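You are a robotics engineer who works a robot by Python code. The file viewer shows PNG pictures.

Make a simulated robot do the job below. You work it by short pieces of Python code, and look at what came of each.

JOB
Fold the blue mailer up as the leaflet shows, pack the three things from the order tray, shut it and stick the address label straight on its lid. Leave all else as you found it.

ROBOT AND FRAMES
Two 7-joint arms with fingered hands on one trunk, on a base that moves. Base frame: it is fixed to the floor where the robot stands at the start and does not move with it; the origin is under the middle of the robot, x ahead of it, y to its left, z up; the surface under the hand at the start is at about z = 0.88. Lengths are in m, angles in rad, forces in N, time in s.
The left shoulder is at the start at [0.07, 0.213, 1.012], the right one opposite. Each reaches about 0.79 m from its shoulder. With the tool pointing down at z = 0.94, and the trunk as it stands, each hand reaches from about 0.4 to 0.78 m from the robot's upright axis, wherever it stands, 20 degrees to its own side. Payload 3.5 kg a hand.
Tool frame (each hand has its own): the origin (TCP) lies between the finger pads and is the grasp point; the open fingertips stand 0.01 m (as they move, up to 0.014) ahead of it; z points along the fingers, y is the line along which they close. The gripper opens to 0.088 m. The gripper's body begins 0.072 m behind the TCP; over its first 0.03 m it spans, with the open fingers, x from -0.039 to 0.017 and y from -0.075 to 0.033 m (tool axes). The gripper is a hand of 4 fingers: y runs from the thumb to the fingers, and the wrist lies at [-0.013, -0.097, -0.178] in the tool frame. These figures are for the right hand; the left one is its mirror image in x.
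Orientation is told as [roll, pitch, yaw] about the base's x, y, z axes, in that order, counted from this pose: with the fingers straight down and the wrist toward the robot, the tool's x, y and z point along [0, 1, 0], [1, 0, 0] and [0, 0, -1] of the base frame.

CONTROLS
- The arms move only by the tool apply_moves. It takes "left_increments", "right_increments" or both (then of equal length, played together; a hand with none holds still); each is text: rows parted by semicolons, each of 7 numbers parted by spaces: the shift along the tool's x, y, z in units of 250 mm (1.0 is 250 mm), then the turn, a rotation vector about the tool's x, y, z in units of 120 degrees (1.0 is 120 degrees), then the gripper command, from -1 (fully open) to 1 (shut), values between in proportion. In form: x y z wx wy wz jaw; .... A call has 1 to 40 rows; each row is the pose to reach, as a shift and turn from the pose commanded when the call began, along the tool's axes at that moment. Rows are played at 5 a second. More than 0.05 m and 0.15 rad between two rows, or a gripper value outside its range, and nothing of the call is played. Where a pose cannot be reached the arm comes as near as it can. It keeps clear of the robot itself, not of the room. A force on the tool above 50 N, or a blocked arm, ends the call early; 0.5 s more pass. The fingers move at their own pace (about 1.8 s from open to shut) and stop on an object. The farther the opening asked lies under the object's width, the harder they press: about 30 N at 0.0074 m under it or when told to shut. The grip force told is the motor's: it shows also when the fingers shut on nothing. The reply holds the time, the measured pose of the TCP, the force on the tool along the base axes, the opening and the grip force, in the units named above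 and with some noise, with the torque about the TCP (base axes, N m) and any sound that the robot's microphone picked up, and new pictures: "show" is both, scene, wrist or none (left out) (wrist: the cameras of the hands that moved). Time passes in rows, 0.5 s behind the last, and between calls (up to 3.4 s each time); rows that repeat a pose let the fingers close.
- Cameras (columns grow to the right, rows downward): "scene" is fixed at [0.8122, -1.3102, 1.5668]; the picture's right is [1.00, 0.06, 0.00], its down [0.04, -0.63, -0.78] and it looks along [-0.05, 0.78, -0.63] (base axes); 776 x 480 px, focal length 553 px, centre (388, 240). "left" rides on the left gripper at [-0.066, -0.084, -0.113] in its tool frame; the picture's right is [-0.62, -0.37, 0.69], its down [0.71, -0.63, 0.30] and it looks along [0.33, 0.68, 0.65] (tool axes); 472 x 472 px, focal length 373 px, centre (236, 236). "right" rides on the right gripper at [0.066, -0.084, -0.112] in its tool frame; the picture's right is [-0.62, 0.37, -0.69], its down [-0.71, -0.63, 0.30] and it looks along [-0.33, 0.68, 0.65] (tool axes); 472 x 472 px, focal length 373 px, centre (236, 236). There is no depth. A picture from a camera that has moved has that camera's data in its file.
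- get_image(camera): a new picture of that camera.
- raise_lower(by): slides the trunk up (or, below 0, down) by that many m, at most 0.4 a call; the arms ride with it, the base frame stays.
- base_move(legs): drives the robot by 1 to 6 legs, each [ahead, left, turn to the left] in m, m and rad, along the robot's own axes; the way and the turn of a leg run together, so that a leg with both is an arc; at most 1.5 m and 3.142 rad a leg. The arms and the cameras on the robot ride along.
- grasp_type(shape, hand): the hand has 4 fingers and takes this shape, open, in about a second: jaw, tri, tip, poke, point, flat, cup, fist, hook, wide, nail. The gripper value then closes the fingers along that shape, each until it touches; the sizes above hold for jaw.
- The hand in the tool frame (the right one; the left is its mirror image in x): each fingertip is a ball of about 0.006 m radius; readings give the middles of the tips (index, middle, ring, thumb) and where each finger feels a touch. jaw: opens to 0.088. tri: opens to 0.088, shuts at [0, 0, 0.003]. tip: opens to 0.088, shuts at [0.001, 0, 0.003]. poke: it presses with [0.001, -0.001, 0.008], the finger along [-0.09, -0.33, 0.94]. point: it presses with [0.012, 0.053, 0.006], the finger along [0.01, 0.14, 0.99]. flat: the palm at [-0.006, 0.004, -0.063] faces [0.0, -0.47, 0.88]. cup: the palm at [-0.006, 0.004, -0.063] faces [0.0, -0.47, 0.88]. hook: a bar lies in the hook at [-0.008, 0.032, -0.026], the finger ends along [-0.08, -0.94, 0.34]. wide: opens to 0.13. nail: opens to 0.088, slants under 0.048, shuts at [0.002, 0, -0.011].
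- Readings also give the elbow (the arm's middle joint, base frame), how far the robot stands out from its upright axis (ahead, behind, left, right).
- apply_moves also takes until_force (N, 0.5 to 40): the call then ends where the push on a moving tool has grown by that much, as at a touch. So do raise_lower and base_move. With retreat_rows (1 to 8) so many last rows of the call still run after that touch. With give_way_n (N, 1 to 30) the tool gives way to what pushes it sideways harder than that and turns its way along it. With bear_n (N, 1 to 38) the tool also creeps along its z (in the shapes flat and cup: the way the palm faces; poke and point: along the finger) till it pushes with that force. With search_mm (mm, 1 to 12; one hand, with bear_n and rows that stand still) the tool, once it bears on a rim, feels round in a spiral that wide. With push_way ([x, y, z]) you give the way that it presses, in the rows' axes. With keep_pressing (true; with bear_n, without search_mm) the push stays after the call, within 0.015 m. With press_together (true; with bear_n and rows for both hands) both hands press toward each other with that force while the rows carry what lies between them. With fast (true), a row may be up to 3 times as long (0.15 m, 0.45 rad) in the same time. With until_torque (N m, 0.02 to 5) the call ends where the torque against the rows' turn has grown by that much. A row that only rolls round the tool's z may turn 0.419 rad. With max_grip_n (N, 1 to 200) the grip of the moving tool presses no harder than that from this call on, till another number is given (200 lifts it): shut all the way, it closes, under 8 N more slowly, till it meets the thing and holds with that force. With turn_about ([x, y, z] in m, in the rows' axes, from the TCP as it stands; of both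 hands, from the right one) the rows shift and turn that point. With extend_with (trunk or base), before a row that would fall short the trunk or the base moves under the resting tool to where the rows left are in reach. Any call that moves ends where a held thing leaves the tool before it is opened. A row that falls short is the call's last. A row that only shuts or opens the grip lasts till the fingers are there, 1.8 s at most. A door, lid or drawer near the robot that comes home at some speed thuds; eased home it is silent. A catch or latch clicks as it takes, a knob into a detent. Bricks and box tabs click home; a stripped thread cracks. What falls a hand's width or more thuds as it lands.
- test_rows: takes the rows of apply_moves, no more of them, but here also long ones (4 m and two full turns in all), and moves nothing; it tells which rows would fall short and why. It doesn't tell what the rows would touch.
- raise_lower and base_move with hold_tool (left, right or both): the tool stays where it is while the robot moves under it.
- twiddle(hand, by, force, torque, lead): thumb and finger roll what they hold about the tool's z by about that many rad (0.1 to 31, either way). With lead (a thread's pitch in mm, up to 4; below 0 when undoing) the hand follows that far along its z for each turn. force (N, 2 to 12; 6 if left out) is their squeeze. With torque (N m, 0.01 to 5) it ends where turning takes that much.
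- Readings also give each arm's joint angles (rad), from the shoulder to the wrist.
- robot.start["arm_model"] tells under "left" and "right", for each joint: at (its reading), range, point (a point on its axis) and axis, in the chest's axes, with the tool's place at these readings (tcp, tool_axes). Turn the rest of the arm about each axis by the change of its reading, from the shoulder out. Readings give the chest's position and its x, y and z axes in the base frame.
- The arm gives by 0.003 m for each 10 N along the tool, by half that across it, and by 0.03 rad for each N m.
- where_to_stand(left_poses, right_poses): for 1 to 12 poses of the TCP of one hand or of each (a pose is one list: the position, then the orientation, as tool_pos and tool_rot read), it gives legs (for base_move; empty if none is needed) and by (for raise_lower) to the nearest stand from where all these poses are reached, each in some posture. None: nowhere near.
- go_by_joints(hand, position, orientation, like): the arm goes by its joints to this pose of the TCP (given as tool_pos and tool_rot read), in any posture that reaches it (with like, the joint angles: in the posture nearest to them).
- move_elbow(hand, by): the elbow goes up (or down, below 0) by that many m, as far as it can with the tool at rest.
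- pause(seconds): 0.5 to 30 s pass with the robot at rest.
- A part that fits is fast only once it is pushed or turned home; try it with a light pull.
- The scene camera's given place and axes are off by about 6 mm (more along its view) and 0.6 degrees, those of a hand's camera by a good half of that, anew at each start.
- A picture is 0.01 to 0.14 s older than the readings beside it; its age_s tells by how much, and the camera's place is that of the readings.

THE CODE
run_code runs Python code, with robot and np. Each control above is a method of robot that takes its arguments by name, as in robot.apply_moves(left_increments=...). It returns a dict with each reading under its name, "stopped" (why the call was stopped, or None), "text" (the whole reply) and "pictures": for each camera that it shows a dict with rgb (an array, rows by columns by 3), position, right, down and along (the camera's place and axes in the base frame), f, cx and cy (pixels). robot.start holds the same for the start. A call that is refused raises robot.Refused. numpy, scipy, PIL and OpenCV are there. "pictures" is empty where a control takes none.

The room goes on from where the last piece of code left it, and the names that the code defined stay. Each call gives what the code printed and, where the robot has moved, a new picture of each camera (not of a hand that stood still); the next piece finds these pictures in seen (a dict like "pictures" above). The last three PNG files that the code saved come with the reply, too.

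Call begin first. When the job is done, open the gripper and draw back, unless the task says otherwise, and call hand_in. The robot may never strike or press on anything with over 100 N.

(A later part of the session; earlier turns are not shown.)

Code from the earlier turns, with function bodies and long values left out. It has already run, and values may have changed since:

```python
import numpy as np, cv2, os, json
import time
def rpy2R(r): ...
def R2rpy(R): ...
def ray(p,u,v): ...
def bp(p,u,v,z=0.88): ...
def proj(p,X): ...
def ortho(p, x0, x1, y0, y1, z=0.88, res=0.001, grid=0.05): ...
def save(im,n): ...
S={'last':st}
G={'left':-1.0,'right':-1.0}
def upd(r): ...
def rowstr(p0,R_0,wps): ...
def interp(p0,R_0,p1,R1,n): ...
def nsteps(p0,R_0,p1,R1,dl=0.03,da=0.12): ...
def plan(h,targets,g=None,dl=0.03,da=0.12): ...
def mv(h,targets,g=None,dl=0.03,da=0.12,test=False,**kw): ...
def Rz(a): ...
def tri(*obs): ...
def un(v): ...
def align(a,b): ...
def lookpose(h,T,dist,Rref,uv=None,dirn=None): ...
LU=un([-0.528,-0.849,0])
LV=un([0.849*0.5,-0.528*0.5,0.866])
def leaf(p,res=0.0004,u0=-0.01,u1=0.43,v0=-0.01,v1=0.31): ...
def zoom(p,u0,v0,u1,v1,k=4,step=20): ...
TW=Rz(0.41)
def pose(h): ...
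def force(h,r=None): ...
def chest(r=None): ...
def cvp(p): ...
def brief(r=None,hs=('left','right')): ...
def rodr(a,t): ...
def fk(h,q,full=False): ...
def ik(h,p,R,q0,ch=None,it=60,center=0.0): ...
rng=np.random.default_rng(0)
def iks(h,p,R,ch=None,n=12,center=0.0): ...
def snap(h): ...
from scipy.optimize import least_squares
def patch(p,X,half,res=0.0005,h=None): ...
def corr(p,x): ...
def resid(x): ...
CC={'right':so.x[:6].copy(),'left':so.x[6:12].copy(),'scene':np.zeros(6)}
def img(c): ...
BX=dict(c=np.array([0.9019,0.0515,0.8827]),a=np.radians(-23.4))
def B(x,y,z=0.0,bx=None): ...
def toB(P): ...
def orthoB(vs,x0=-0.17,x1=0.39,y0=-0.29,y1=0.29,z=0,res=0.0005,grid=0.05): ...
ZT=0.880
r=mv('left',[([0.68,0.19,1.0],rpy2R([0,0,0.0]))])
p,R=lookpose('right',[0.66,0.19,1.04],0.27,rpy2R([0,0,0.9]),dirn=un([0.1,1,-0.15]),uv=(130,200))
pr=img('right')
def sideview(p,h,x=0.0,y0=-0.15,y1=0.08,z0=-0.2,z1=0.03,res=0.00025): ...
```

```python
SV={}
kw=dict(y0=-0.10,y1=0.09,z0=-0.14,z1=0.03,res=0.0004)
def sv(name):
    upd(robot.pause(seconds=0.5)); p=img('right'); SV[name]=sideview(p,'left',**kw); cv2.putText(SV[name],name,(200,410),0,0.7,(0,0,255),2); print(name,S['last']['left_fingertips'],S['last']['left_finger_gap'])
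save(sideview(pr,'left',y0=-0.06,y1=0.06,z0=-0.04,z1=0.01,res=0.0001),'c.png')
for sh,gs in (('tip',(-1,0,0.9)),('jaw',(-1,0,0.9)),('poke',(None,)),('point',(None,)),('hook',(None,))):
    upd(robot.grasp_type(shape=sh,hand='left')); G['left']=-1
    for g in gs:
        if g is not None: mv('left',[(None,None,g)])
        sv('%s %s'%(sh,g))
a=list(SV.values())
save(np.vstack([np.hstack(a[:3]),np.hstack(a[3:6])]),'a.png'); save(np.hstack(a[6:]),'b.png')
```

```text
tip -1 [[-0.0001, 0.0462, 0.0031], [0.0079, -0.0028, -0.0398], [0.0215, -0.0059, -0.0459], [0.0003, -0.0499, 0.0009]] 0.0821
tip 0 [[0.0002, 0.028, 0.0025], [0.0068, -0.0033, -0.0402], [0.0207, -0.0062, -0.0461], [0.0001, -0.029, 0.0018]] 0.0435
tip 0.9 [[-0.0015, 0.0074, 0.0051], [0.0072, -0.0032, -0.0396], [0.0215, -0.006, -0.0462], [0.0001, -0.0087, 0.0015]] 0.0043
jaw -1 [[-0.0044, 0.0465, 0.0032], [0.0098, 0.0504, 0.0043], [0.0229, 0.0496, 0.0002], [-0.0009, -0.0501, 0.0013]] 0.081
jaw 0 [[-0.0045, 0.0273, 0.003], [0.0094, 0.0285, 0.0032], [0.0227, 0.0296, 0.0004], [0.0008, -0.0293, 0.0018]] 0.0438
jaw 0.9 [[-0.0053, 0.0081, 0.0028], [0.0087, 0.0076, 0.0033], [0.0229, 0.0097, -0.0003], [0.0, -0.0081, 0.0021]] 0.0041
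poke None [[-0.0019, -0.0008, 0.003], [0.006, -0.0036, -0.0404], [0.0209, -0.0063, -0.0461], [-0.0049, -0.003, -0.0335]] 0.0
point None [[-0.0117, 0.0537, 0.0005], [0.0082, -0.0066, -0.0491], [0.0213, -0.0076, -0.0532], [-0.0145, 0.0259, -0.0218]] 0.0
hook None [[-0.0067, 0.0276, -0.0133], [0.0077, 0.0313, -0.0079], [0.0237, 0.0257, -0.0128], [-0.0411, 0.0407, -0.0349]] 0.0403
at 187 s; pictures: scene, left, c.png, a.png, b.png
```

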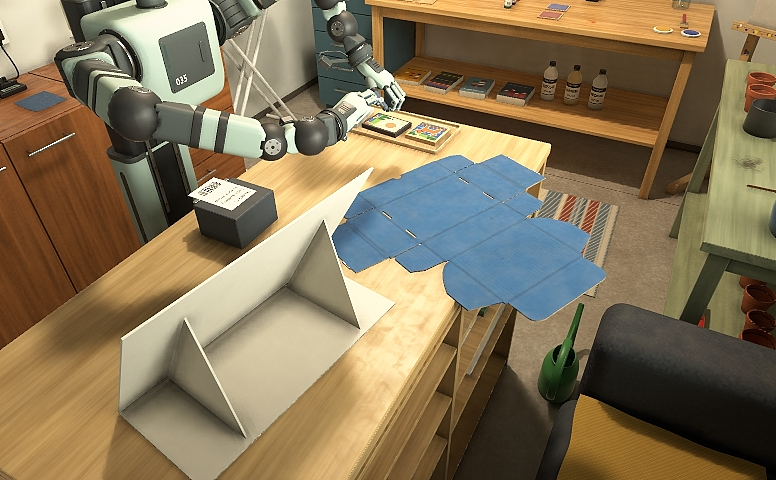

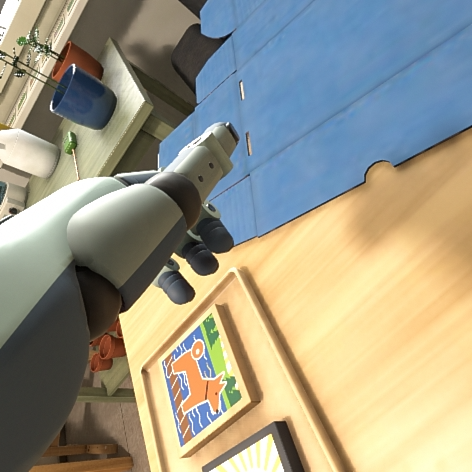

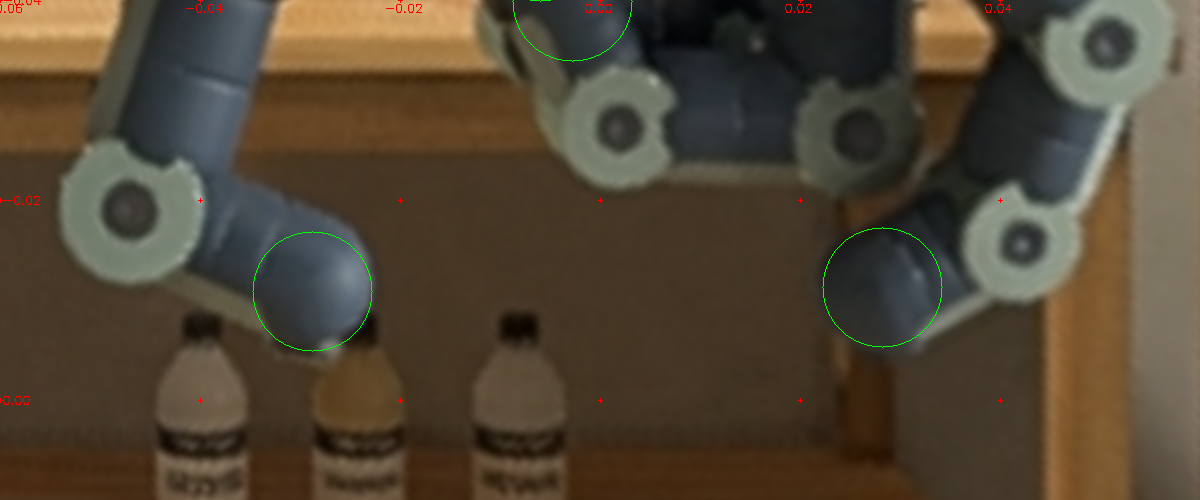

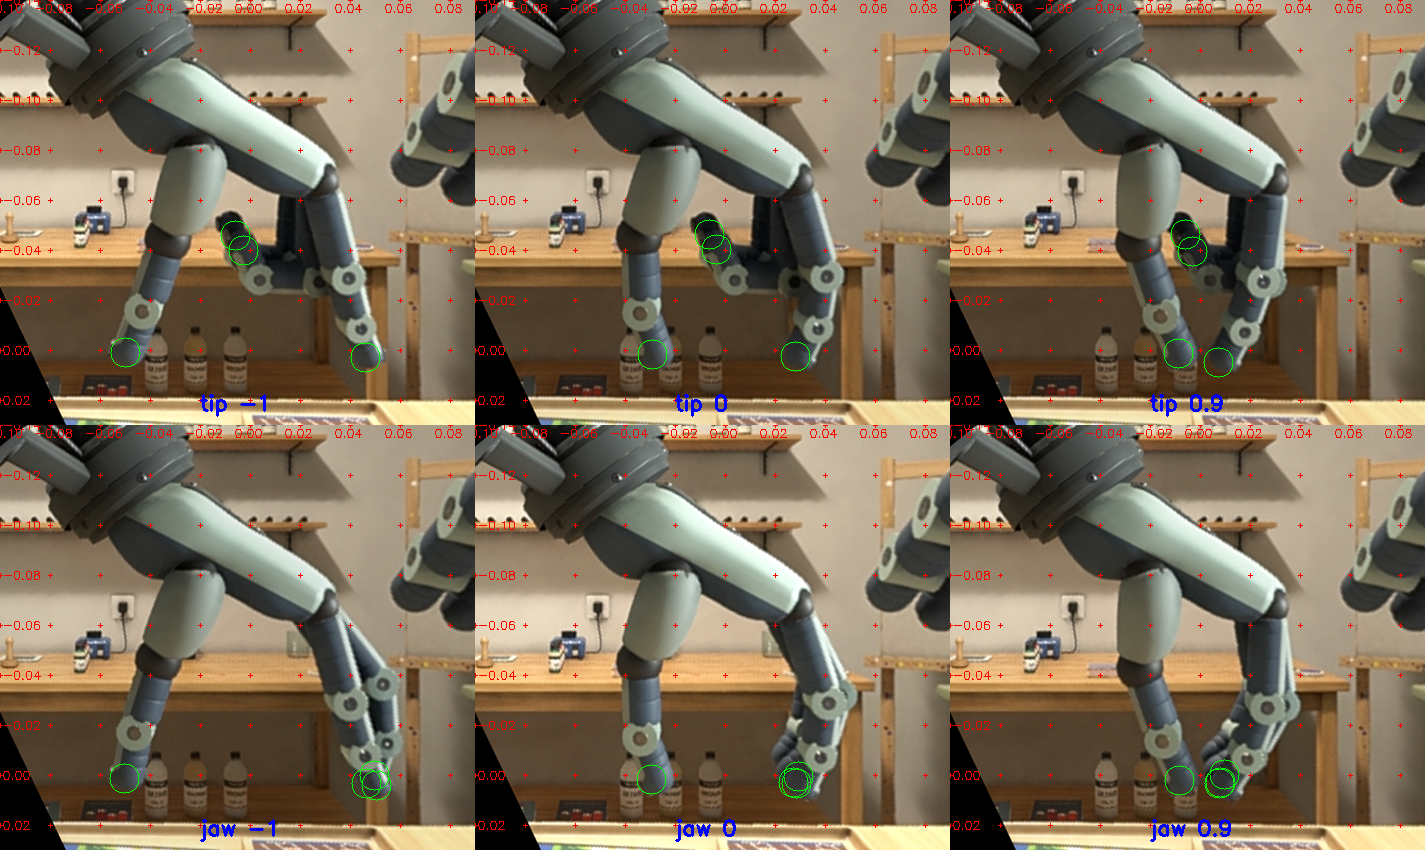

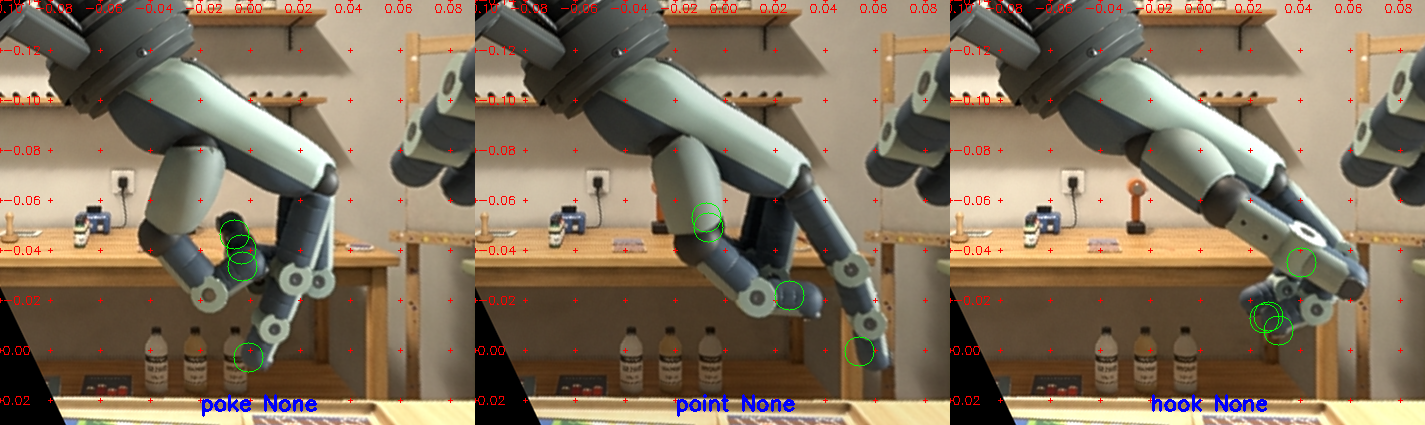

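```python
HX,HY,HW=0.0765,0.1175,0.072
ANG=dict(F=0,K=0,FL=0,FR=0,KL=0,KR=0,SL=0,SR=0,TL=0,TR=0,IL=0,IR=0,L=0,WL=0,WR=0,T=0)
def child(fr,o,d,ang):
    # fr=(origin,Rot); o hinge point in the parent, d outward dir in the parent's plane; returns frame with x outward, z inside normal
    O,R=fr; d=np.array([d[0],d[1],0.]); n=np.array([0,0,1.]); y=np.cross(n,d); a=np.radians(ang)
    x2=d*np.cos(a)+n*np.sin(a); z2=-d*np.sin(a)+n*np.cos(a)
    return O+R@np.array([o[0],o[1],0]), R@np.array([x2,y,z2]).T
def panels(A=None,bx=None):
    A={**ANG,**(A or {})}; bx=bx or BX
    fl=(np.array([bx['c'][0],bx['c'][1],bx.get('z',ZT+0.001)]),bx.get('R',Rz(bx['a'])))
    out={}
    def add(n,fr,poly): out[n]=(fr,np.array(poly,float))
    add('floor',fl,[[-HX,-HY],[HX,-HY],[HX,HY],[-HX,HY]])
    F=child(fl,(-HX,0),(-1,0),A['F']); add('F',F,[[0,-.116],[HW,-.116],[HW,.116],[0,.116]])
    K=child(fl,(HX,0),(1,0),A['K']); add('K',K,[[0,-.116],[.073,-.116],[.073,.116],[0,.116]])
    for n,P,s in (('FL',F,-1),('FR',F,1),('KL',K,1),('KR',K,-1)):
        e=child(P,(0,s*.116),(0,s),A[n])
        add(n,e,[[a,-s*b] for a,b in ([0,.002],[.071,.003],[.071,.053],[.046,.068],[0,.070])])
    for sd,s in (('L',1),('R',-1)):
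        So=child(fl,(0,s*HY),(0,s),A['S'+sd]); add('S'+sd,So,[[0,-.078],[.0735,-.078],[.0735,.078],[0,.078]])
        T=child(So,(.0735,0),(1,0),A['T'+sd]); add('T'+sd,T,[[0,-.073],[.006,-.073],[.006,.073],[0,.073]])
        I=child(T,(.006,0),(1,0),A['I'+sd]); add('I'+sd,I,[[0,-.073],[.071,-.072],[.071,.072],[0,.073]])
    L=child(K,(.073,0),(1,0),A['L']); add('L',L,[[0,-.108],[.151,-.108],[.151,.108],[0,.108]])
    for n,s in (('WL',1),('WR',-1)):
        e=child(L,(0,s*.108),(0,s),A[n])
        add(n,e,[[a,-s*b] for a,b in ([0,.002],[.02,.008],[.04,.025],[.064,.066],[.064,.122],[0,.145])])
    T=child(L,(.151,0),(1,0),A['T']); add('T',T,[[0,-.103],[.052,-.103],[.063,-.098],[.067,-.087],[.067,.087],[.063,.098],[.052,.103],[0,.103]])
    return out
def pw(pn):
    (O,R),poly=pn; return O+poly@R[:,:2].T
def overlay(p,A=None,k=2,names=None,crop=None):
    im=cv2.resize(p['rgb'],None,fx=k,fy=k,interpolation=cv2.INTER_CUBIC).copy()
    for n,pn in panels(A).items():
        if names and n not in names: continue
        W=pw(pn)
        for i in range(len(W)):
            seg=np.linspace(W[i],W[(i+1)%len(W)],12); seg=seg[(seg-p['position'])@p['along']>0.02]
            if len(seg)>1: cv2.polylines(im,[np.round(((proj(p,seg)+0.5)*k-0.5)*8).astype(np.int32)],False,(255,255,0),1,cv2.LINE_AA,3)
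    if crop: im=im[crop[1]*k:crop[3]*k,crop[0]*k:crop[2]*k]
    return im
def chain(pts,rs,n=4):
    o=[]
    for i in range(len(pts)-1):
        for t in np.linspace(0,1,n,endpoint=False): o.append(np.r_[np.array(pts[i])*(1-t)+np.array(pts[i+1])*t,rs[i]*(1-t)+rs[i+1]*t])
    o.append(np.r_[pts[-1],rs[-1]]); return o
def handmodel(h,shape,g=-1):
    hy=0.006+0.044*(1-g)/2
    def lerp(tab): 
        ks=[t[0] for t in tab]; return [[np.interp(hy,ks,[t[1][j][i] for t in tab]) for i in range(2)] for j in range(len(tab[0][1]))]
    fj=lerp([(0.006,[(0.026,-0.027),(0.017,-0.007),(0.006,0.003)]),(0.028,[(0.038,-0.029),(0.036,-0.008),(0.028,0.003)]),(0.05,[(0.046,-0.031),(0.051,-0.010),(0.05,0.003)])])
    th=lerp([(0.006,[(-0.024,-0.041),(-0.015,-0.013),(-0.006,0.002)]),(0.028,[(-0.036,-0.043),(-0.035,-0.015),(-0.029,0.002)]),(0.05,[(-0.037,-0.045),(-0.046,-0.017),(-0.05,0.001)])])
    curl=[(0.026,-0.027),(0.003,-0.028),(-0.004,-0.042)]
    idx,mid=fj,fj; tx=0
    if shape in('tip','nail','poke','point'): mid=curl
    if shape=='nail' and hy<0.032:
        idx=[(hy+0.022,-0.036+(0.028-hy)*0.4),(hy+0.014,-0.016),(hy,-0.011)]; th=[(-0.038+(0.028-hy)*0.4,-0.046),(-hy-0.018,-0.019),(-hy,-0.011)]
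    if shape=='poke': idx=[(0.019,-0.028),(0.010,-0.008),(-0.001,0.003)]; th=[(-0.034,-0.045),(-0.016,-0.021),(-0.003,-0.034)]; tx=0.006
    if shape=='point': idx=[(0.05,-0.032),(0.057,-0.010),(0.055,0.001)]; th=[(-0.008,-0.041),(0.012,-0.02),(0.028,-0.022)]; tx=0.014
    xi={'point':0.011,'jaw':0.005}.get(shape,0.001)
    M={}
    M['index']=chain([(0.005,0.029,-0.067)]+[(xi,)+tuple(a) for a in idx],[.007,.007,.006,.006])
    M['mid']=chain([(-0.009,0.027,-0.064)]+[(-0.009,)+tuple(a) for a in mid],[.007,.007,.006,.006])+chain([(-0.025,0.022,-0.064)]+[(-0.023,)+tuple(a) for a in mid],[.007,.007,.006,.006])
    M['thumb']=chain([(0.006,-0.025,-0.075)]+[(tx,)+tuple(a) for a in th],[.013,.010,.007,.006])
    M['palm']=sum([chain([(x,-0.042,-0.097),(x,-0.01,-0.087),(x,0.02,-0.071)],[.018,.013,.011]) for x in (0.003,-0.011,-0.025)],[])
    ax=np.array([0,-0.604,-0.797]); c0=np.array([-0.013,-0.097,-0.178])-ax*0.078; e1=np.array([1,0,0.]); e2=np.cross(ax,e1)
    M['wrist']=[np.r_[c0+ax*s+0.026*(e1*np.cos(t)+e2*np.sin(t)),0.009] for s in (0,0.018) for t in np.arange(0,6.28,0.52)]+chain([c0+ax*0.04,c0+ax*0.078],[0.034,0.042],2)
    M['cam']=chain([(0.02,-0.065,-0.118),(0.068,-0.09,-0.12)],[.008,.014])
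    for k in M:
        M[k]=np.array(M[k])
        if h=='left': M[k][:,0]*=-1
    return M
def pdist(pn,P):
    (O,R),poly=pn; Q=(P-O)@R; q=Q[:,:2]; n=len(poly); dm=np.full(len(P),9.); sg=[]
    for i in range(n):
        a=poly[i]; b=poly[(i+1)%n]; e=b-a; t=np.clip((q-a)@e/(e@e),0,1)
        dm=np.minimum(dm,np.linalg.norm(q-a-t[:,None]*e,axis=1)); sg.append(e[0]*(q[:,1]-a[1])-e[1]*(q[:,0]-a[0]))
    sg=np.array(sg); ins=(sg>=0).all(0)|(sg<=0).all(0)
    return np.hypot(np.where(ins,0,dm),Q[:,2])
def boxdist(P,lo,hi): return np.linalg.norm(np.maximum(0,np.maximum(np.array(lo)-P,P-np.array(hi))),axis=1)
_lu=un(TW@LU); _lv=un(TW@LV); STAND=((np.array([0.772,-0.232,0.88]),np.array([_lu,_lv,np.cross(_lu,_lv)]).T),np.array([[0,0],[0.42,0],[0.42,0.305],[0,0.305]]))
def hw(h,p,R,shape,g,q=None):
    M=handmodel(h,shape,g); W={k:np.c_[p+v[:,:3]@R.T,v[:,3]] for k,v in M.items()}
    if q is not None:
        c,C=chest(); pts=c+fk(h,q,True)[2]@C.T
        W['arm']=np.array(chain([pts[5],pts[4],pts[3],pts[1]],[0.04,0.042,0.055,0.06],5))
    return W
def clear(h,p,R,shape,g=-1,A=None,q=None,other=None):
    W=hw(h,np.array(p),R,shape,g,q); out={}; PN=panels(A); PN['stand']=STAND
    for k,v in W.items():
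        P=v[:,:3]
        for n,pn in PN.items(): out[(k,n)]=(pdist(pn,P)-v[:,3]).min()-0.00075
        out[(k,'table')]=(P[:,2]-v[:,3]).min()-ZT
        out[(k,'disp')]=(boxdist(P,[0.48,-0.258,0.8],[0.62,-0.142,0.962])-v[:,3]).min()
        out[(k,'tray')]=(boxdist(P,[0.47,0.25,0.8],[0.812,0.41,0.905])-v[:,3]).min()
        if other:
            for k2,v2 in other.items(): out[(k,'o.'+k2)]=(np.linalg.norm(P[:,None]-v2[None,:,:3],axis=-1)-v[:,3,None]-v2[None,:,3]).min()
    return out
def fmtc(c,th=0.012): return ' '.join('%s/%s:%.0f'%(k[0],k[1],v*1000) for k,v in sorted(c.items(),key=lambda t:t[1]) if v<th)
def curW(h):
    r=S['last']; return hw(h,*pose(h),r[h+'_shape'],G[h],r[h+'_joint angles'])
def check(h,poses,shape,g=-1,As=None,other=None,th=0.012,q0=None):
    q=np.array(S['last'][h+'_joint angles'] if q0 is None else q0)
    for i,t in enumerate(poses):
        q,e,pts=ik(h,t[0],t[1],q,it=40,center=0.1)
        A=As[i] if isinstance(As,list) else As
        print(i,'ok ' if e<1e-3 else 'ERR%.3f'%e,np.round(q,1).tolist(),fmtc(clear(h,t[0],t[1],shape,t[2] if len(t)>2 and t[2] is not None else g,A,q,other),th))
    return q
def at(P,R,off): return np.array(P)-R@np.array(off),R
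def mx(h,v): return np.array([v[0]*(1 if h=='right' else -1),v[1],v[2]])
upd(robot.grasp_type(shape='nail',hand='left')); G['left']=-1
mv('right',[([0.68,-0.08,1.08],rpy2R([0,0,0.3]))]); mv('left',[([0.70,0.2,1.06],rpy2R([0,0,-0.4]),0.0)])
pr=img('right'); pl=img('left'); ps=img('scene')
save(np.hstack([overlay(pl),overlay(pr)]),'a.png'); save(overlay(ps,k=3,crop=(300,120,640,340)),'b.png')
```

```text
at 197 s; pictures: scene, right, left, a.png, b.png
```

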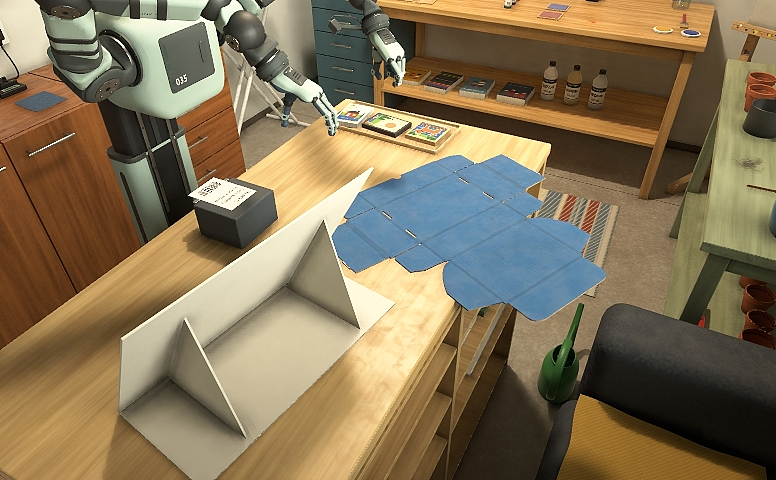

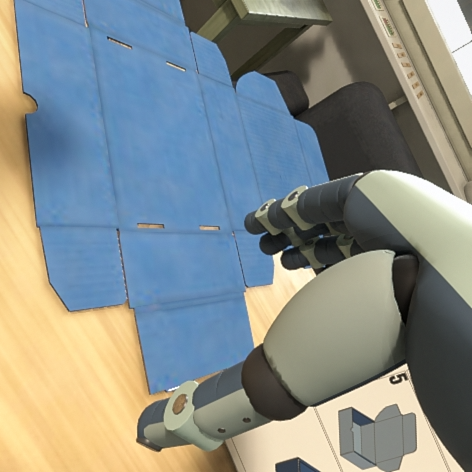

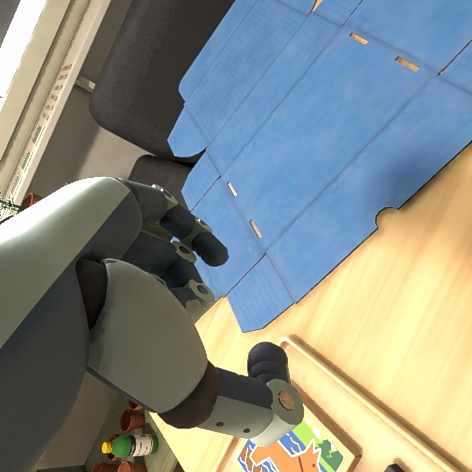

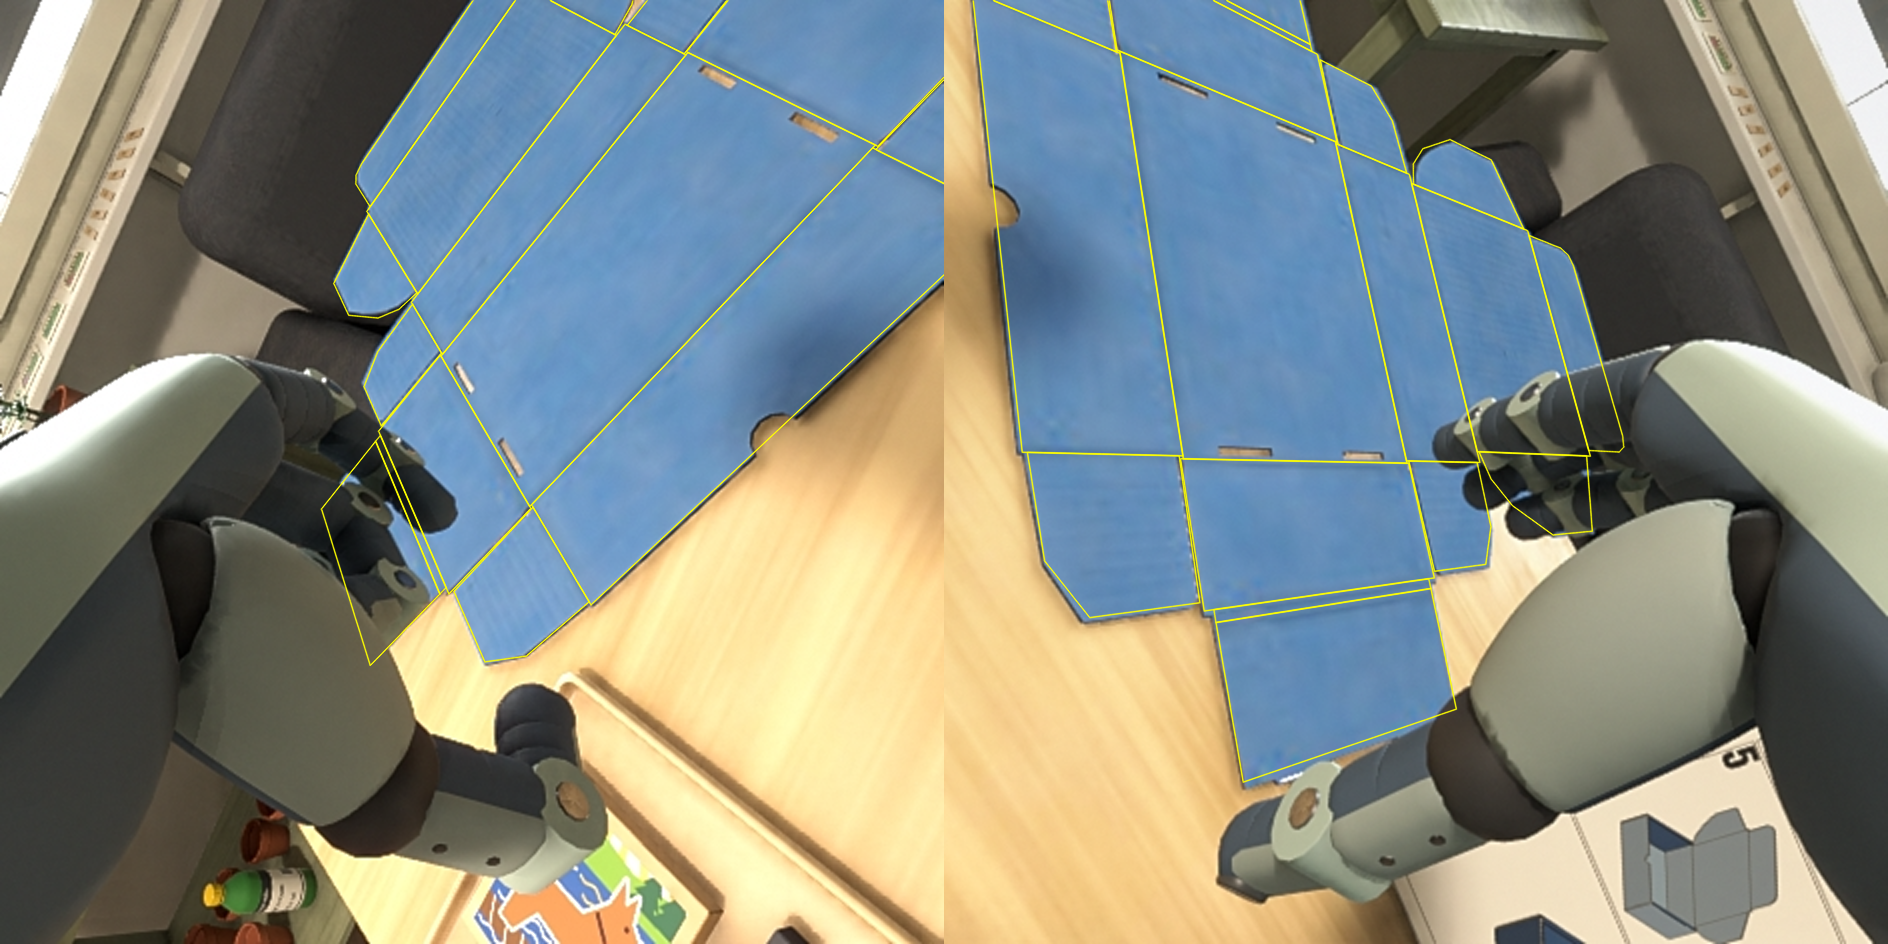

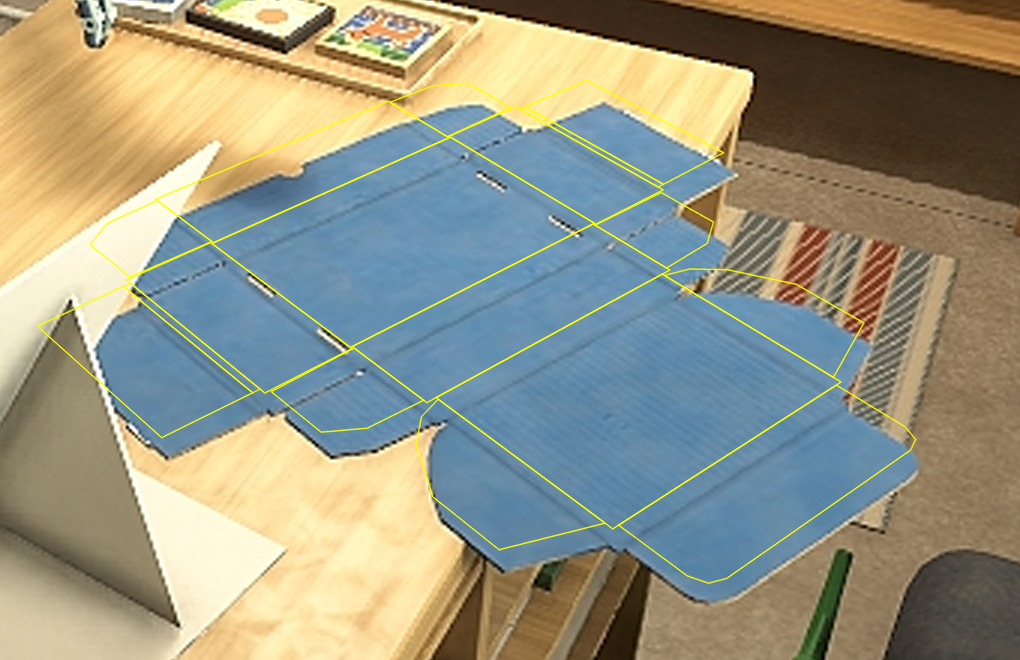

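```python
pts=[((-HX,-HY),(223,265)),((-HX,HY),(466,157)),((HX,HY),(611,246)),((HX,-HY),(360,373)),((-.072,.268),(604,102)),((.072,.268),(737,175)),((.072,-.268),(169,457)),((.2715,-.172),(501,569)),((.3005,-.108),(620,549)),((.2715,.172),(868,345))]
ps0=cvp(robot.get_image(camera='scene')['pictures']['scene'])
X3=np.array([B(*a)*[1,1,0]+[0,0,ZT+0.0015] for a,b in pts]); U2=np.array([[(b[0]+.5)/3-.5+300,(b[1]+.5)/3-.5+120] for a,b in pts])
f=lambda x: np.r_[(proj(corr(ps0,x),X3)-U2).ravel()/0.5,x[:2]/0.006,x[2]/0.01,x[3:]/0.01]
so=least_squares(f,np.zeros(6)); CC['scene']=so.x; print(np.round(so.x,4),np.round(so.fun[:20]*0.5,1))
ps=img('scene')
im=overlay(ps,k=3)
for h in ('left','right'):
    for k,v in curW(h).items():
        for s in v:
            uv=proj(ps,s[:3]); rr=s[3]*ps['f']/((s[:3]-ps['position'])@ps['along'])
            cv2.circle(im,tuple(np.round((uv+.5)*3-.5).astype(int)),int(rr*3),(255,0,0),1)
save(im[:900,300:1900],'a.png')
a=BX['a']
for sh,off,e,xy in (('point',(0.012,0.053,0.006),[0,0,0.3],(0.035,-0.07)),('poke',(0.001,-0.001,0.008),[0,-0.2,0.3],(0.02,-0.075))):
    hp=at(B(*xy),rpy2R(e),off); print(sh,hp[0])
    q=check('right',[hp]*4,sh,As=[dict(F=x) for x in (0,60,100,130)],th=0.03)
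```

```text
[ 0.015  -0.0038 -0.0103  0.0093 -0.02   -0.0052] [ 0.7 -0.3 -0.6  0.6 -1.7 -0.3  0.  -1.6 -0.9  0.1 -0.1  0.1  0.7 -0.1
  0.8  0.5 -0.9  0.5  1.9  0.4]
point [ 0.86104458 -0.0531989   0.8887    ]
0 ok  [1.7, 0.0, 0.7, 0.7, 0.5, -0.3, -0.8] index/floor:-0 index/table:2 thumb/floor:20 thumb/table:22 mid/floor:27 mid/SR:27 thumb/SR:27 mid/table:29
1 ok  [1.7, 0.0, 0.8, 0.7, 0.5, -0.3, -0.8] index/floor:-0 index/table:2 thumb/floor:20 thumb/table:22 mid/floor:27 mid/SR:27 thumb/SR:27 mid/table:29
2 ok  [1.7, 0.0, 0.8, 0.7, 0.5, -0.3, -0.8] index/floor:-0 index/table:2 thumb/floor:20 thumb/table:22 mid/floor:27 mid/SR:27 thumb/SR:27 mid/table:29
3 ok  [1.7, 0.0, 0.8, 0.7, 0.5, -0.3, -0.8] index/floor:-0 index/table:2 thumb/F:5 thumb/FR:7 thumb/floor:20 thumb/table:22 mid/floor:27 mid/SR:27 thumb/SR:27 mid/table:29
poke [ 0.89212467 -0.02550965  0.8907392 ]
0 ok  [1.6, -0.0, 0.8, 0.6, 0.4, -0.1, -0.8] index/floor:-0 index/table:2 thumb/floor:19 thumb/table:21
1 ok  [1.6, -0.0, 0.8, 0.6, 0.4, -0.1, -0.8] index/floor:-0 index/table:2 thumb/floor:19 thumb/table:21
2 ok  [1.6, -0.0, 0.8, 0.6, 0.4, -0.1, -0.8] index/floor:-0 index/table:2 thumb/floor:19 thumb/table:21 wrist/FR:25 palm/F:26 wrist/F:27 palm/FR:28
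3 ok  [1.6, -0.0, 0.9, 0.6, 0.4, -0.1, -0.9] index/floor:-0 index/table:2 thumb/F:4 thumb/FR:12 thumb/floor:19 thumb/table:21 palm/F:23 palm/FR:24
at 199 s; pictures: a.png
```

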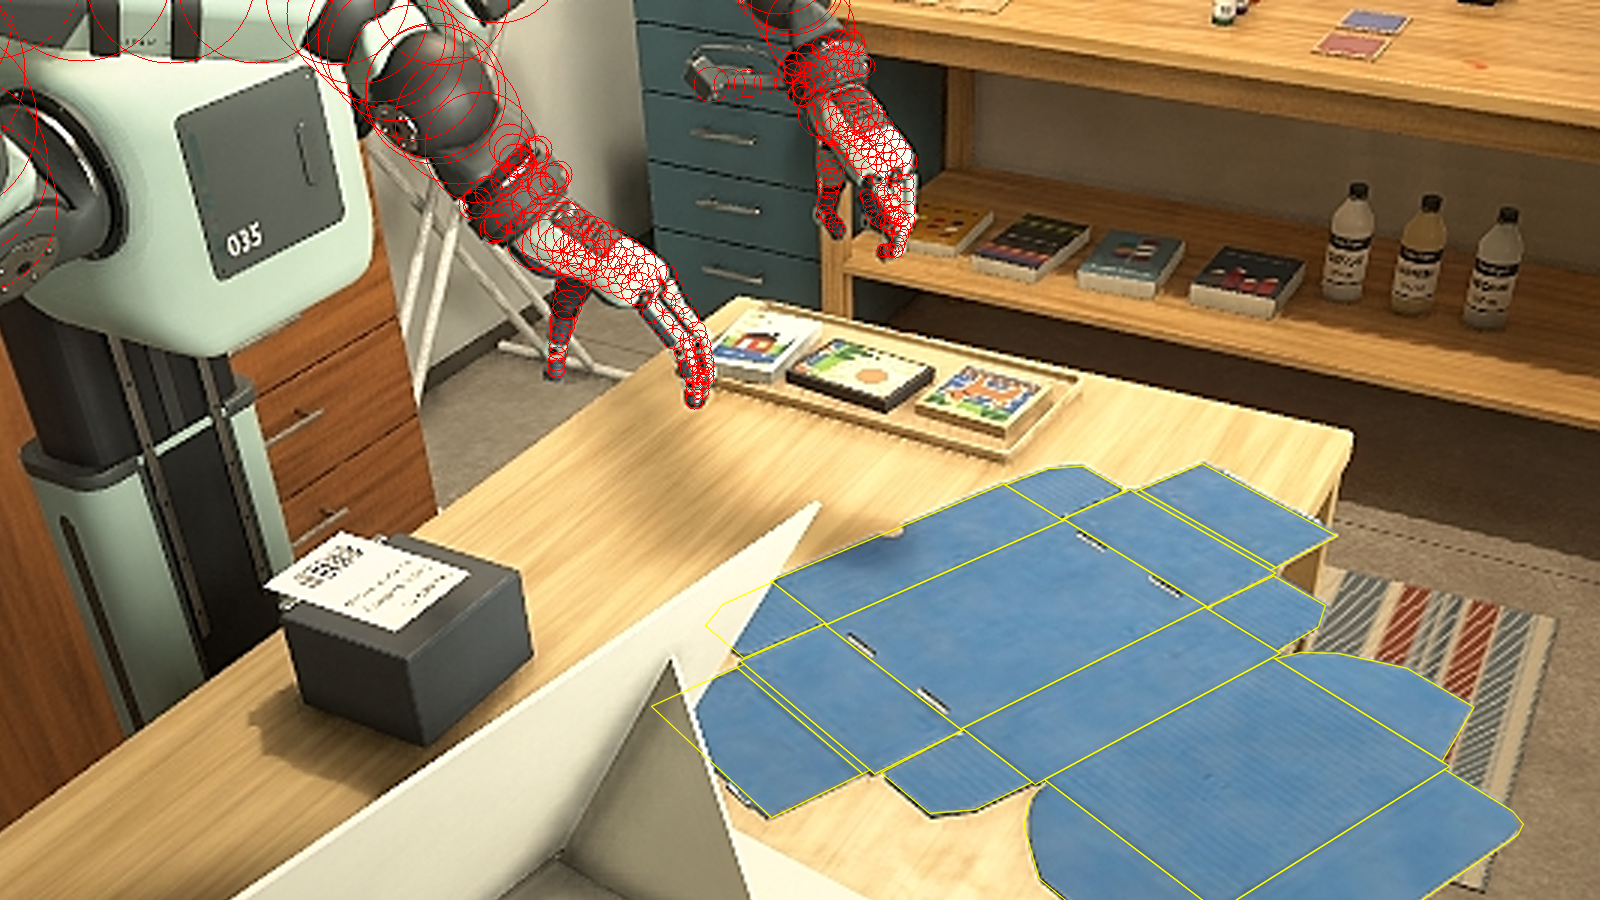

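```python
_hm=handmodel
def handmodel(h,shape,g=-1):
    M=_hm(h,shape,g); c=np.array(chain([(0.02,-0.065,-0.118),(0.07,-0.092,-0.12),(0.078,-0.102,-0.128)],[.008,.014,.016],3))
    if h=='left': c[:,0]*=-1
    M['cam']=c; return M
def shape(h,s):
    r=upd(robot.grasp_type(shape=s,hand=h)); G[h]=-1.0; return r
def stay(h,n=5,g=None,**kw):
    g=G[h] if g is None else g
    r=upd(robot.apply_moves(**{h+'_increments':'; '.join(['0 0 0 0 0 0 %.3f'%g]*n)},**kw)); G[h]=g; return r
def tips(h):
    p,R=pose(h); return p+np.array(S['last'][h+'_fingertips'])@R.T
def tipsB(h): return np.round(np.array([Rz(-BX['a'])@(t-[BX['c'][0],BX['c'][1],ZT]) for t in tips(h)]),4)
def touch(h): 
    for l in S['last']['text'].split('\n'):
        if l.startswith(h+'_touch'): return l
BX['c'][2]=ZT
shape('right','point')
hp=at(B(0.035,-0.07,0.0015),rpy2R([0,0.03,0.3]),(0.012,0.053,0.006))
mv('right',[(hp[0]+[0,0,0.04],hp[1]),(hp[0]+[0,0,0.006],hp[1])],dl=0.02); brief(hs=['right'])
r=stay('right',12,bear_n=8,keep_pressing=True); brief(hs=['right']); print(tipsB('right')); print(r['text'].split('\n')[-1])
RL=rpy2R([0,-0.06,BX['a']]); TH=mx('left',(0.001,-0.0287,-0.011))
p,R=at(B(-0.160,0.05,0.014),RL,TH)
check('left',[(p,R)],'nail',0.0,other=curW('right'),th=0.04)
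mv('left',[(p+[0,0,0.04],R),(p,R)],dl=0.02); brief(); print(tipsB('left'))
```

```text
t=207.1 stop=None
 R p=[0.8626, -0.0545, 0.8951] rpy=[-0.004, 0.025, 0.301] F=[0.6, -0.2, -0.4] gap=0.0005 gf=0.2 q=[1.74, -0.02, 0.67, 0.67, 0.48, -0.38, -0.71]
t=210.0 stop=None
 R p=[0.8648, -0.0531, 0.8881] rpy=[0.002, 0.01, 0.303] F=[-3.7, -0.8, 7.3] gap=0.0005 gf=0.1 q=[1.7, -0.03, 0.66, 0.62, 0.45, -0.38, -0.71]
  > left_mean force: [-0.08, 0.01, 0.07]
  > right_mean force: [-2.4, 0.75, 5.96]
  > right_touch: [[0.014, 0.0554, 0.0039], -, -, -]
[[ 0.0389 -0.069   0.0072]
 [ 0.0079 -0.1229  0.0559]
 [ 0.0161 -0.1333  0.0602]
 [ 0.0159 -0.0842  0.0305]]
chest axes: [[0.9185, -0.3954, -0.002], [0.3954, 0.9185, -0.0008], [0.0021, 0.0, 1.0]]
0 ok  [1.8, 0.4, 1.0, 1.2, 0.5, -0.0, -1.0] thumb/table:8 index/F:10 thumb/F:10 index/table:11 index/floor:19 mid/F:25 mid/table:26 mid/floor:36
t=213.1 stop=None
 L p=[0.8093, 0.1527, 0.8819] rpy=[0.001, -0.061, -0.428] F=[-0.2, -0.3, -0.3] gap=0.0438 gf=0.2 q=[1.78, 0.43, 0.95, 1.25, 0.48, -0.02, -1.04]
 R p=[0.8659, -0.0539, 0.8867] rpy=[-0.0, 0.005, 0.3] F=[-1.9, -0.1, 6.8] gap=0.0005 gf=0.1 q=[1.71, -0.02, 0.66, 0.64, 0.45, -0.37, -0.71]
  > right_touch: [[0.012, 0.0559, 0.0034], -, -, -]
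[[-0.1019  0.0513  0.0137]
 [-0.1349  0.058   0.0412]
 [-0.1371  0.0726  0.0476]
 [-0.1581  0.0514  0.0113]]
at 213 s; pictures: scene, right, left
```

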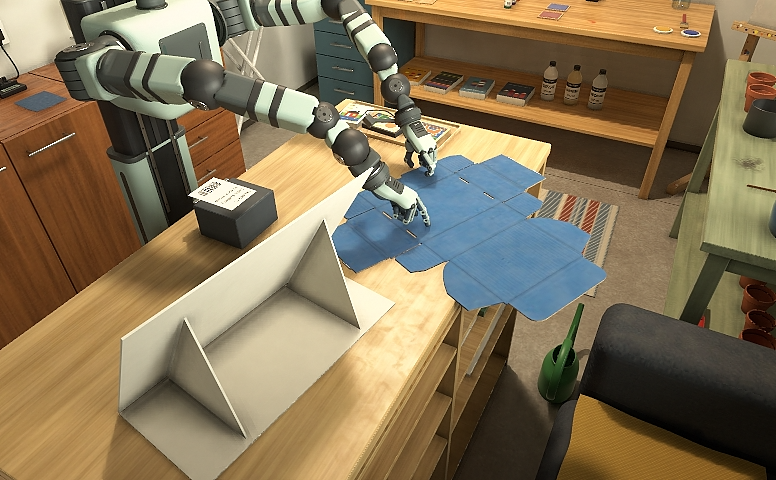

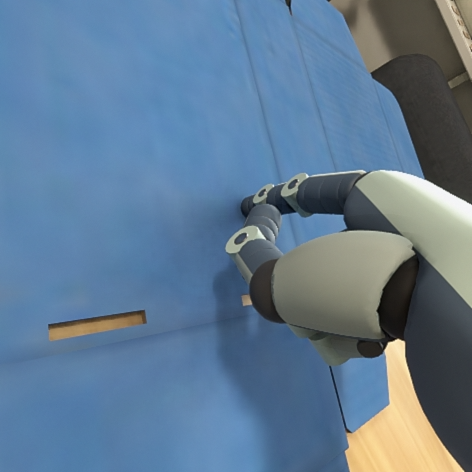

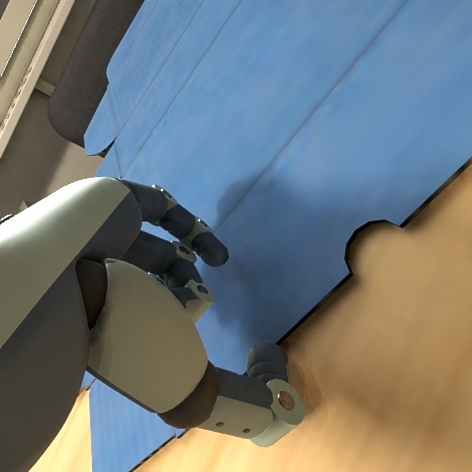

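```python
def rel(h,d,n=None,dl=0.003,g=None,**kw):
    p,R=pose(h); return mv(h,[(p+np.array(d,float),R)],g=g,dl=dl if n is None else np.linalg.norm(d)/n+1e-9,**kw)
def Bd(x,y,z=0): return Rz(BX['a'])@np.array([x,y,z],float)
r=rel('left',[0,0,-0.010],dl=0.001,until_force=2); brief(hs=['left']); print(tipsB('left'))
r=stay('left',5,bear_n=2); brief(hs=['left']); print(tipsB('left'))
r=rel('left',Bd(0.018,0),dl=0.0015); brief(); print(tipsB('left'))
```

```text
t=215.6 stop=stopped in row 10 (left hand): the force on the tool changed by as much as was asked; the commanded pose now lies on the row's line, as far along as the tool got
 L p=[0.8086, 0.1528, 0.8774] rpy=[0.001, -0.061, -0.428] F=[0.6, 0.1, 1.7] gap=0.0438 gf=0.1 q=[1.78, 0.42, 0.94, 1.24, 0.47, -0.01, -1.04]
  > left_touch: [[-0.0025, 0.0263, -0.0043], -, -, -]
  > right_touch: [[0.0123, 0.0573, 0.004], -, -, -]
[[-0.1025  0.0509  0.01  ]
 [-0.1356  0.0577  0.0367]
 [-0.1378  0.0723  0.0431]
 [-0.1588  0.0511  0.0068]]
t=217.1 stop=None
 L p=[0.8084, 0.1527, 0.8772] rpy=[0.001, -0.061, -0.428] F=[-0.7, 0.4, 3.2] gap=0.0443 gf=0.0 q=[1.78, 0.42, 0.94, 1.24, 0.47, -0.01, -1.04]
  > left_mean force: [-0.31, 0.48, 1.5]
  > left_touch: [[-0.0031, 0.0268, -0.0044], -, -, [0.0026, -0.025, -0.0038]]
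  > right_mean force: [0.08, 0.07, 7.95]
  > right_touch: [[0.0133, 0.0563, 0.0038], -, -, -]
[[-0.1026  0.0508  0.0098]
 [-0.1357  0.0576  0.0365]
 [-0.1379  0.0722  0.0429]
 [-0.1589  0.051   0.0066]]
t=220.0 stop=None
 L p=[0.8254, 0.1478, 0.878] rpy=[-0.0, -0.054, -0.428] F=[-2.8, 4.7, 5.0] gap=0.0450 gf=0.1 q=[1.75, 0.36, 0.94, 1.12, 0.47, -0.08, -1.04]
 R p=[0.8666, -0.0536, 0.8869] rpy=[-0.001, 0.003, 0.294] F=[1.3, -1.8, 8.3] gap=0.0806 gf=0.0 q=[1.7, -0.03, 0.66, 0.62, 0.45, -0.37, -0.71]
  > left_touch: [-, -, -, [0.0017, -0.0263, -0.0061]]
  > right_touch: [[0.0137, 0.0565, 0.0033], -, -, -]
[[-0.0854  0.0526  0.0089]
 [-0.1185  0.0607  0.0378]
 [-0.1213  0.0747  0.0442]
 [-0.1431  0.0545  0.0068]]
at 220 s; pictures: scene, right, left
```

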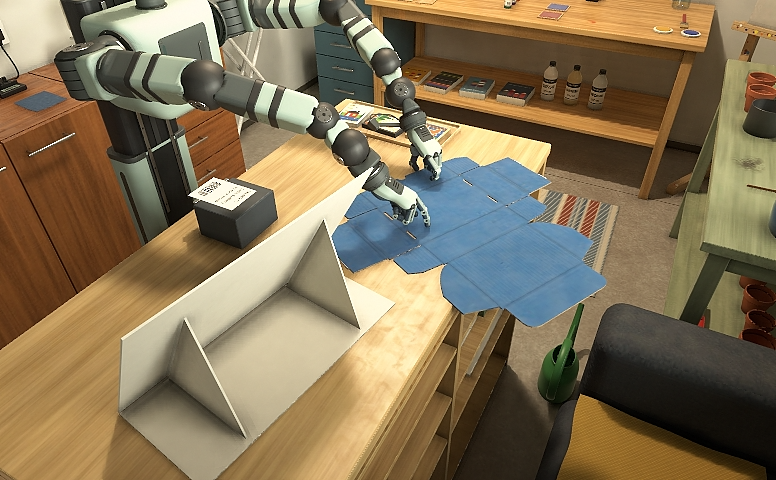

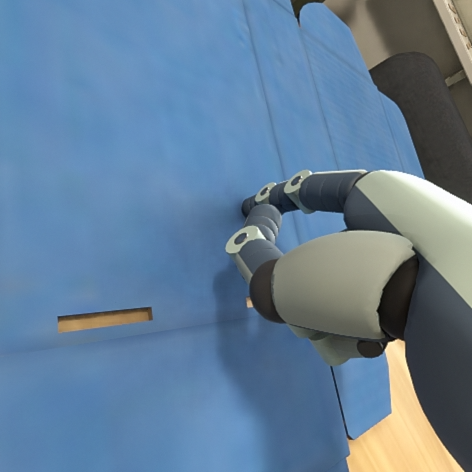

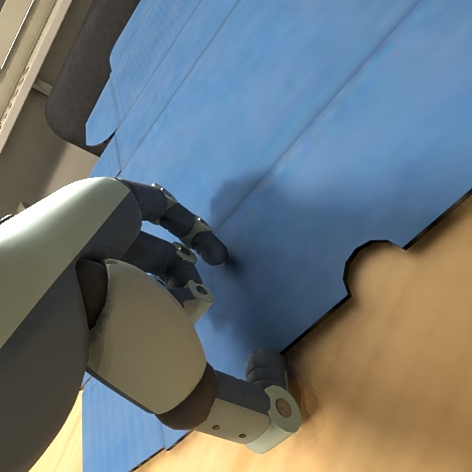

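```python
from scipy.optimize import minimize
from scipy.ndimage import map_coordinates
rel('left',Bd(-0.012,0,0.002),dl=0.004); rel('left',Bd(-0.02,0,0.03),dl=0.01)
def prep(p):
    if 'mask' in p: return p
    H,W=p['rgb'].shape[:2]; m=np.zeros((H,W),np.uint8)
    for h in ('left','right'):
        for k,v in curW(h).items():
            if h==p['cam'] and k in('cam','wrist','arm'): continue
            for s in v:
                d=(s[:3]-p['position'])@p['along']
                if d<0.02: continue
                uv=proj(p,s[:3]); rr=(s[3]+0.003)*p['f']/d*(1+0.25*np.sum(((uv-[p['cx'],p['cy']])/p['f'])**2))
                if np.abs(uv).max()<3000: cv2.circle(m,tuple(np.round(uv).astype(int)),int(rr),255,-1)
    if p['cam']=='scene': cv2.fillPoly(m,[np.array([[375,166],[331,238],[362,328],[240,440],[118,415],[120,336]],np.int32)],255)
    p['mask']=m; p['G']={}
    return p
def grads(p,s):
    if s not in p['G']:
        f=np.log(p['rgb'].astype(np.float32)+12); f=cv2.GaussianBlur(f,(0,0),s)
        p['G'][s]=(cv2.Sobel(f,cv2.CV_32F,1,0,ksize=3)/8*s,cv2.Sobel(f,cv2.CV_32F,0,1,ksize=3)/8*s)
    return p['G'][s]
def shots(cs=('left','right','scene')): return [prep(img(c)) for c in cs]
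_ES={}
def esamp(PN,names):
    P=[];T=[];N=[]
    for n in names:
        (O,R),poly=PN[n]
        if n not in _ES:
            a=[];t=[]
            for i in range(len(poly)):
                e=poly[(i+1)%len(poly)]-poly[i]; k=max(1,int(np.linalg.norm(e)/0.004))
                a+=[poly[i]+e*(j+.5)/k for j in range(k)]; t+=[e/np.linalg.norm(e)]*k
            _ES[n]=(np.array(a),np.array(t))
        a,t=_ES[n]; P.append(O+a@R[:,:2].T); T.append(t@R[:,:2].T); N+=[n]*len(a)
    return np.vstack(P),np.vstack(T),np.array(N)
def visible(p,PN,P,N):
    o=p['position']; D=P-o; vis=np.ones(len(P),bool); L=np.linalg.norm(D,axis=1)
    for n,((O,R),poly) in PN.items():
        den=D@R[:,2]; t=((O-o)@R[:,2])/np.where(np.abs(den)<1e-9,1e-9,den)
        c=(t>0)&(t<1-0.004/L)&(N!=n)
        if not c.any(): continue
        q=((o+D[c]*t[c,None])-O)@R[:,:2]; e=np.roll(poly,-1,0)-poly
        sg=e[:,0,None]*(q[:,1]-poly[:,1,None])-e[:,1,None]*(q[:,0]-poly[:,0,None])
        ins=(sg>0).all(0)|(sg<0).all(0); idx=np.where(c)[0]; vis[idx[ins]]=False
    return vis
def score(vs,A,bx,names,s=1.0,occ=True):
    PN=panels(A,bx); P,T,N=esamp(PN,names); tot=0
    for p in vs:
        d=(P-p['position'])@p['along']; uv=proj(p,P); H,W=p['mask'].shape
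        ok=(d>0.03)&(uv[:,0]>2)&(uv[:,0]<W-3)&(uv[:,1]>2)&(uv[:,1]<H-3)
        ok[ok]=p['mask'][uv[ok,1].astype(int),uv[ok,0].astype(int)]==0
        if occ and ok.any(): ok[ok]=visible(p,PN,P[ok],N[ok])
        if not ok.any(): continue
        u=uv[ok]; t=proj(p,P[ok]+T[ok]*0.001)-u; t/=np.linalg.norm(t,axis=1)[:,None]+1e-9
        gx,gy=grads(p,s); uf=u.astype(np.float32)
        a=cv2.remap(gx,uf[None,:,0],uf[None,:,1],cv2.INTER_LINEAR)[0]; b=cv2.remap(gy,uf[None,:,0],uf[None,:,1],cv2.INTER_LINEAR)[0]
        gn=np.linalg.norm(a*t[:,1,None]-b*t[:,0,None],axis=1); gt=np.linalg.norm(a*t[:,0,None]+b*t[:,1,None],axis=1)
        v=np.maximum(0,gn-1.0*gt); tot+=(v/(v+0.08)).sum()*(0.6 if p['cam']=='scene' else 1)
    return tot
def fitpose(vs,names=None,rng_=(0.012,0.06),verbose=True):
    names=names or list(panels().keys()); c0=BX['c'].copy(); a0=BX['a']
    mk=lambda x: dict(c=c0+[x[0],x[1],0],a=a0+x[2]*6)
    best=None
    starts=[np.zeros(3)]+[rng.uniform(-1,1,3)*[rng_[0],rng_[0],rng_[1]/6] for i in range(200)]
    starts=sorted(starts,key=lambda x:-score(vs,None,mk(x),names,4.0,False))[:3]
    for x in starts:
        for s,st_ in ((4.0,0.004),(2.0,0.002),(1.0,0.001)):
            o=minimize(lambda x:-score(vs,None,mk(x),names,s,s<2),x,method='Nelder-Mead',options=dict(initial_simplex=np.vstack([x,x+np.eye(3)*st_]),xatol=1e-4,fatol=0.05,maxfev=90)); x=o.x
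        if best is None or o.fun<best.fun: best=o
    BX.update(mk(best.x))
    if verbose: print('box',np.round(BX['c'],4),'a=%.2f'%np.degrees(BX['a']),'score %.0f'%-best.fun)
def fitang(vs,n,lo=None,hi=None,names=None,step=1.0,setit=True):
    lo=ANG[n]-12 if lo is None else lo; hi=ANG[n]+12 if hi is None else hi
    xs=np.arange(lo,hi+.01,step); sc=np.array([score(vs,{n:x},BX,names or [n],1.5) for x in xs]); i=sc.argmax()
    xs2=np.arange(xs[i]-step,xs[i]+step+.01,0.25); sc2=[score(vs,{n:x},BX,names or [n],1.0) for x in xs2]
    b=float(xs2[int(np.argmax(sc2))])
    if setit: ANG[n]=b
    print('%s=%.1f (%.0f/%.0f)'%(n,b,sc.max(),np.median(sc)),end='; '); return b
def overlay(p,A=None,k=2,names=None,crop=None):
    im=cv2.resize(p['rgb'],None,fx=k,fy=k,interpolation=cv2.INTER_CUBIC).copy()
    PN=panels(A); P,T,N=esamp(PN,names or list(PN)); ok=(P-p['position'])@p['along']>0.03; P=P[ok]; N=N[ok]
    vis=visible(p,PN,P,N); uv=(proj(p,P[vis])+.5)*k-.5
    for u in uv:
        if np.abs(u).max()<5000: cv2.circle(im,tuple(np.round(u*8).astype(int)),9,(255,255,0),-1,cv2.LINE_AA,3)
    if crop: im=im[int(crop[1]*k):int(crop[3]*k),int(crop[0]*k):int(crop[2]*k)]
    return im
def show(vs,n='a.png',k=1.5):
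    ims=[]
    for p in vs:
        if p['cam']=='scene':
            c=proj(p,BX['c']+[0.03,0,0.06]).astype(int); u0=int(np.clip(c[0]-118,0,540)); v0=int(np.clip(c[1]-118,0,244))
            ims.append(overlay(p,k=2*k,crop=(u0,v0,u0+236,v0+236)))
        else: ims.append(overlay(p,k=k))
    H=min(i.shape[0] for i in ims); save(np.hstack([i[:H] for i in ims]),n)
t0=time.time(); vs=shots(); fitpose(vs,rng_=(0.02,0.12))
for n in ('F','FL','FR','SL','IL','SR','IR','K','L'): fitang(vs,n,-4,10,setit=False)
show(vs); print(time.time()-t0)
```

```text
box [0.9122 0.0529 0.88  ] a=-27.11 score 330
F=-0.2 (22/19); FL=0.0 (17/15); FR=1.0 (8/7); SL=5.2 (15/13); IL=-0.8 (33/29); SR=0.2 (15/12); IR=-4.0 (18/13); K=0.2 (22/16); L=0.2 (30/18); 10.405728578567505
at 223 s; pictures: scene, left
```

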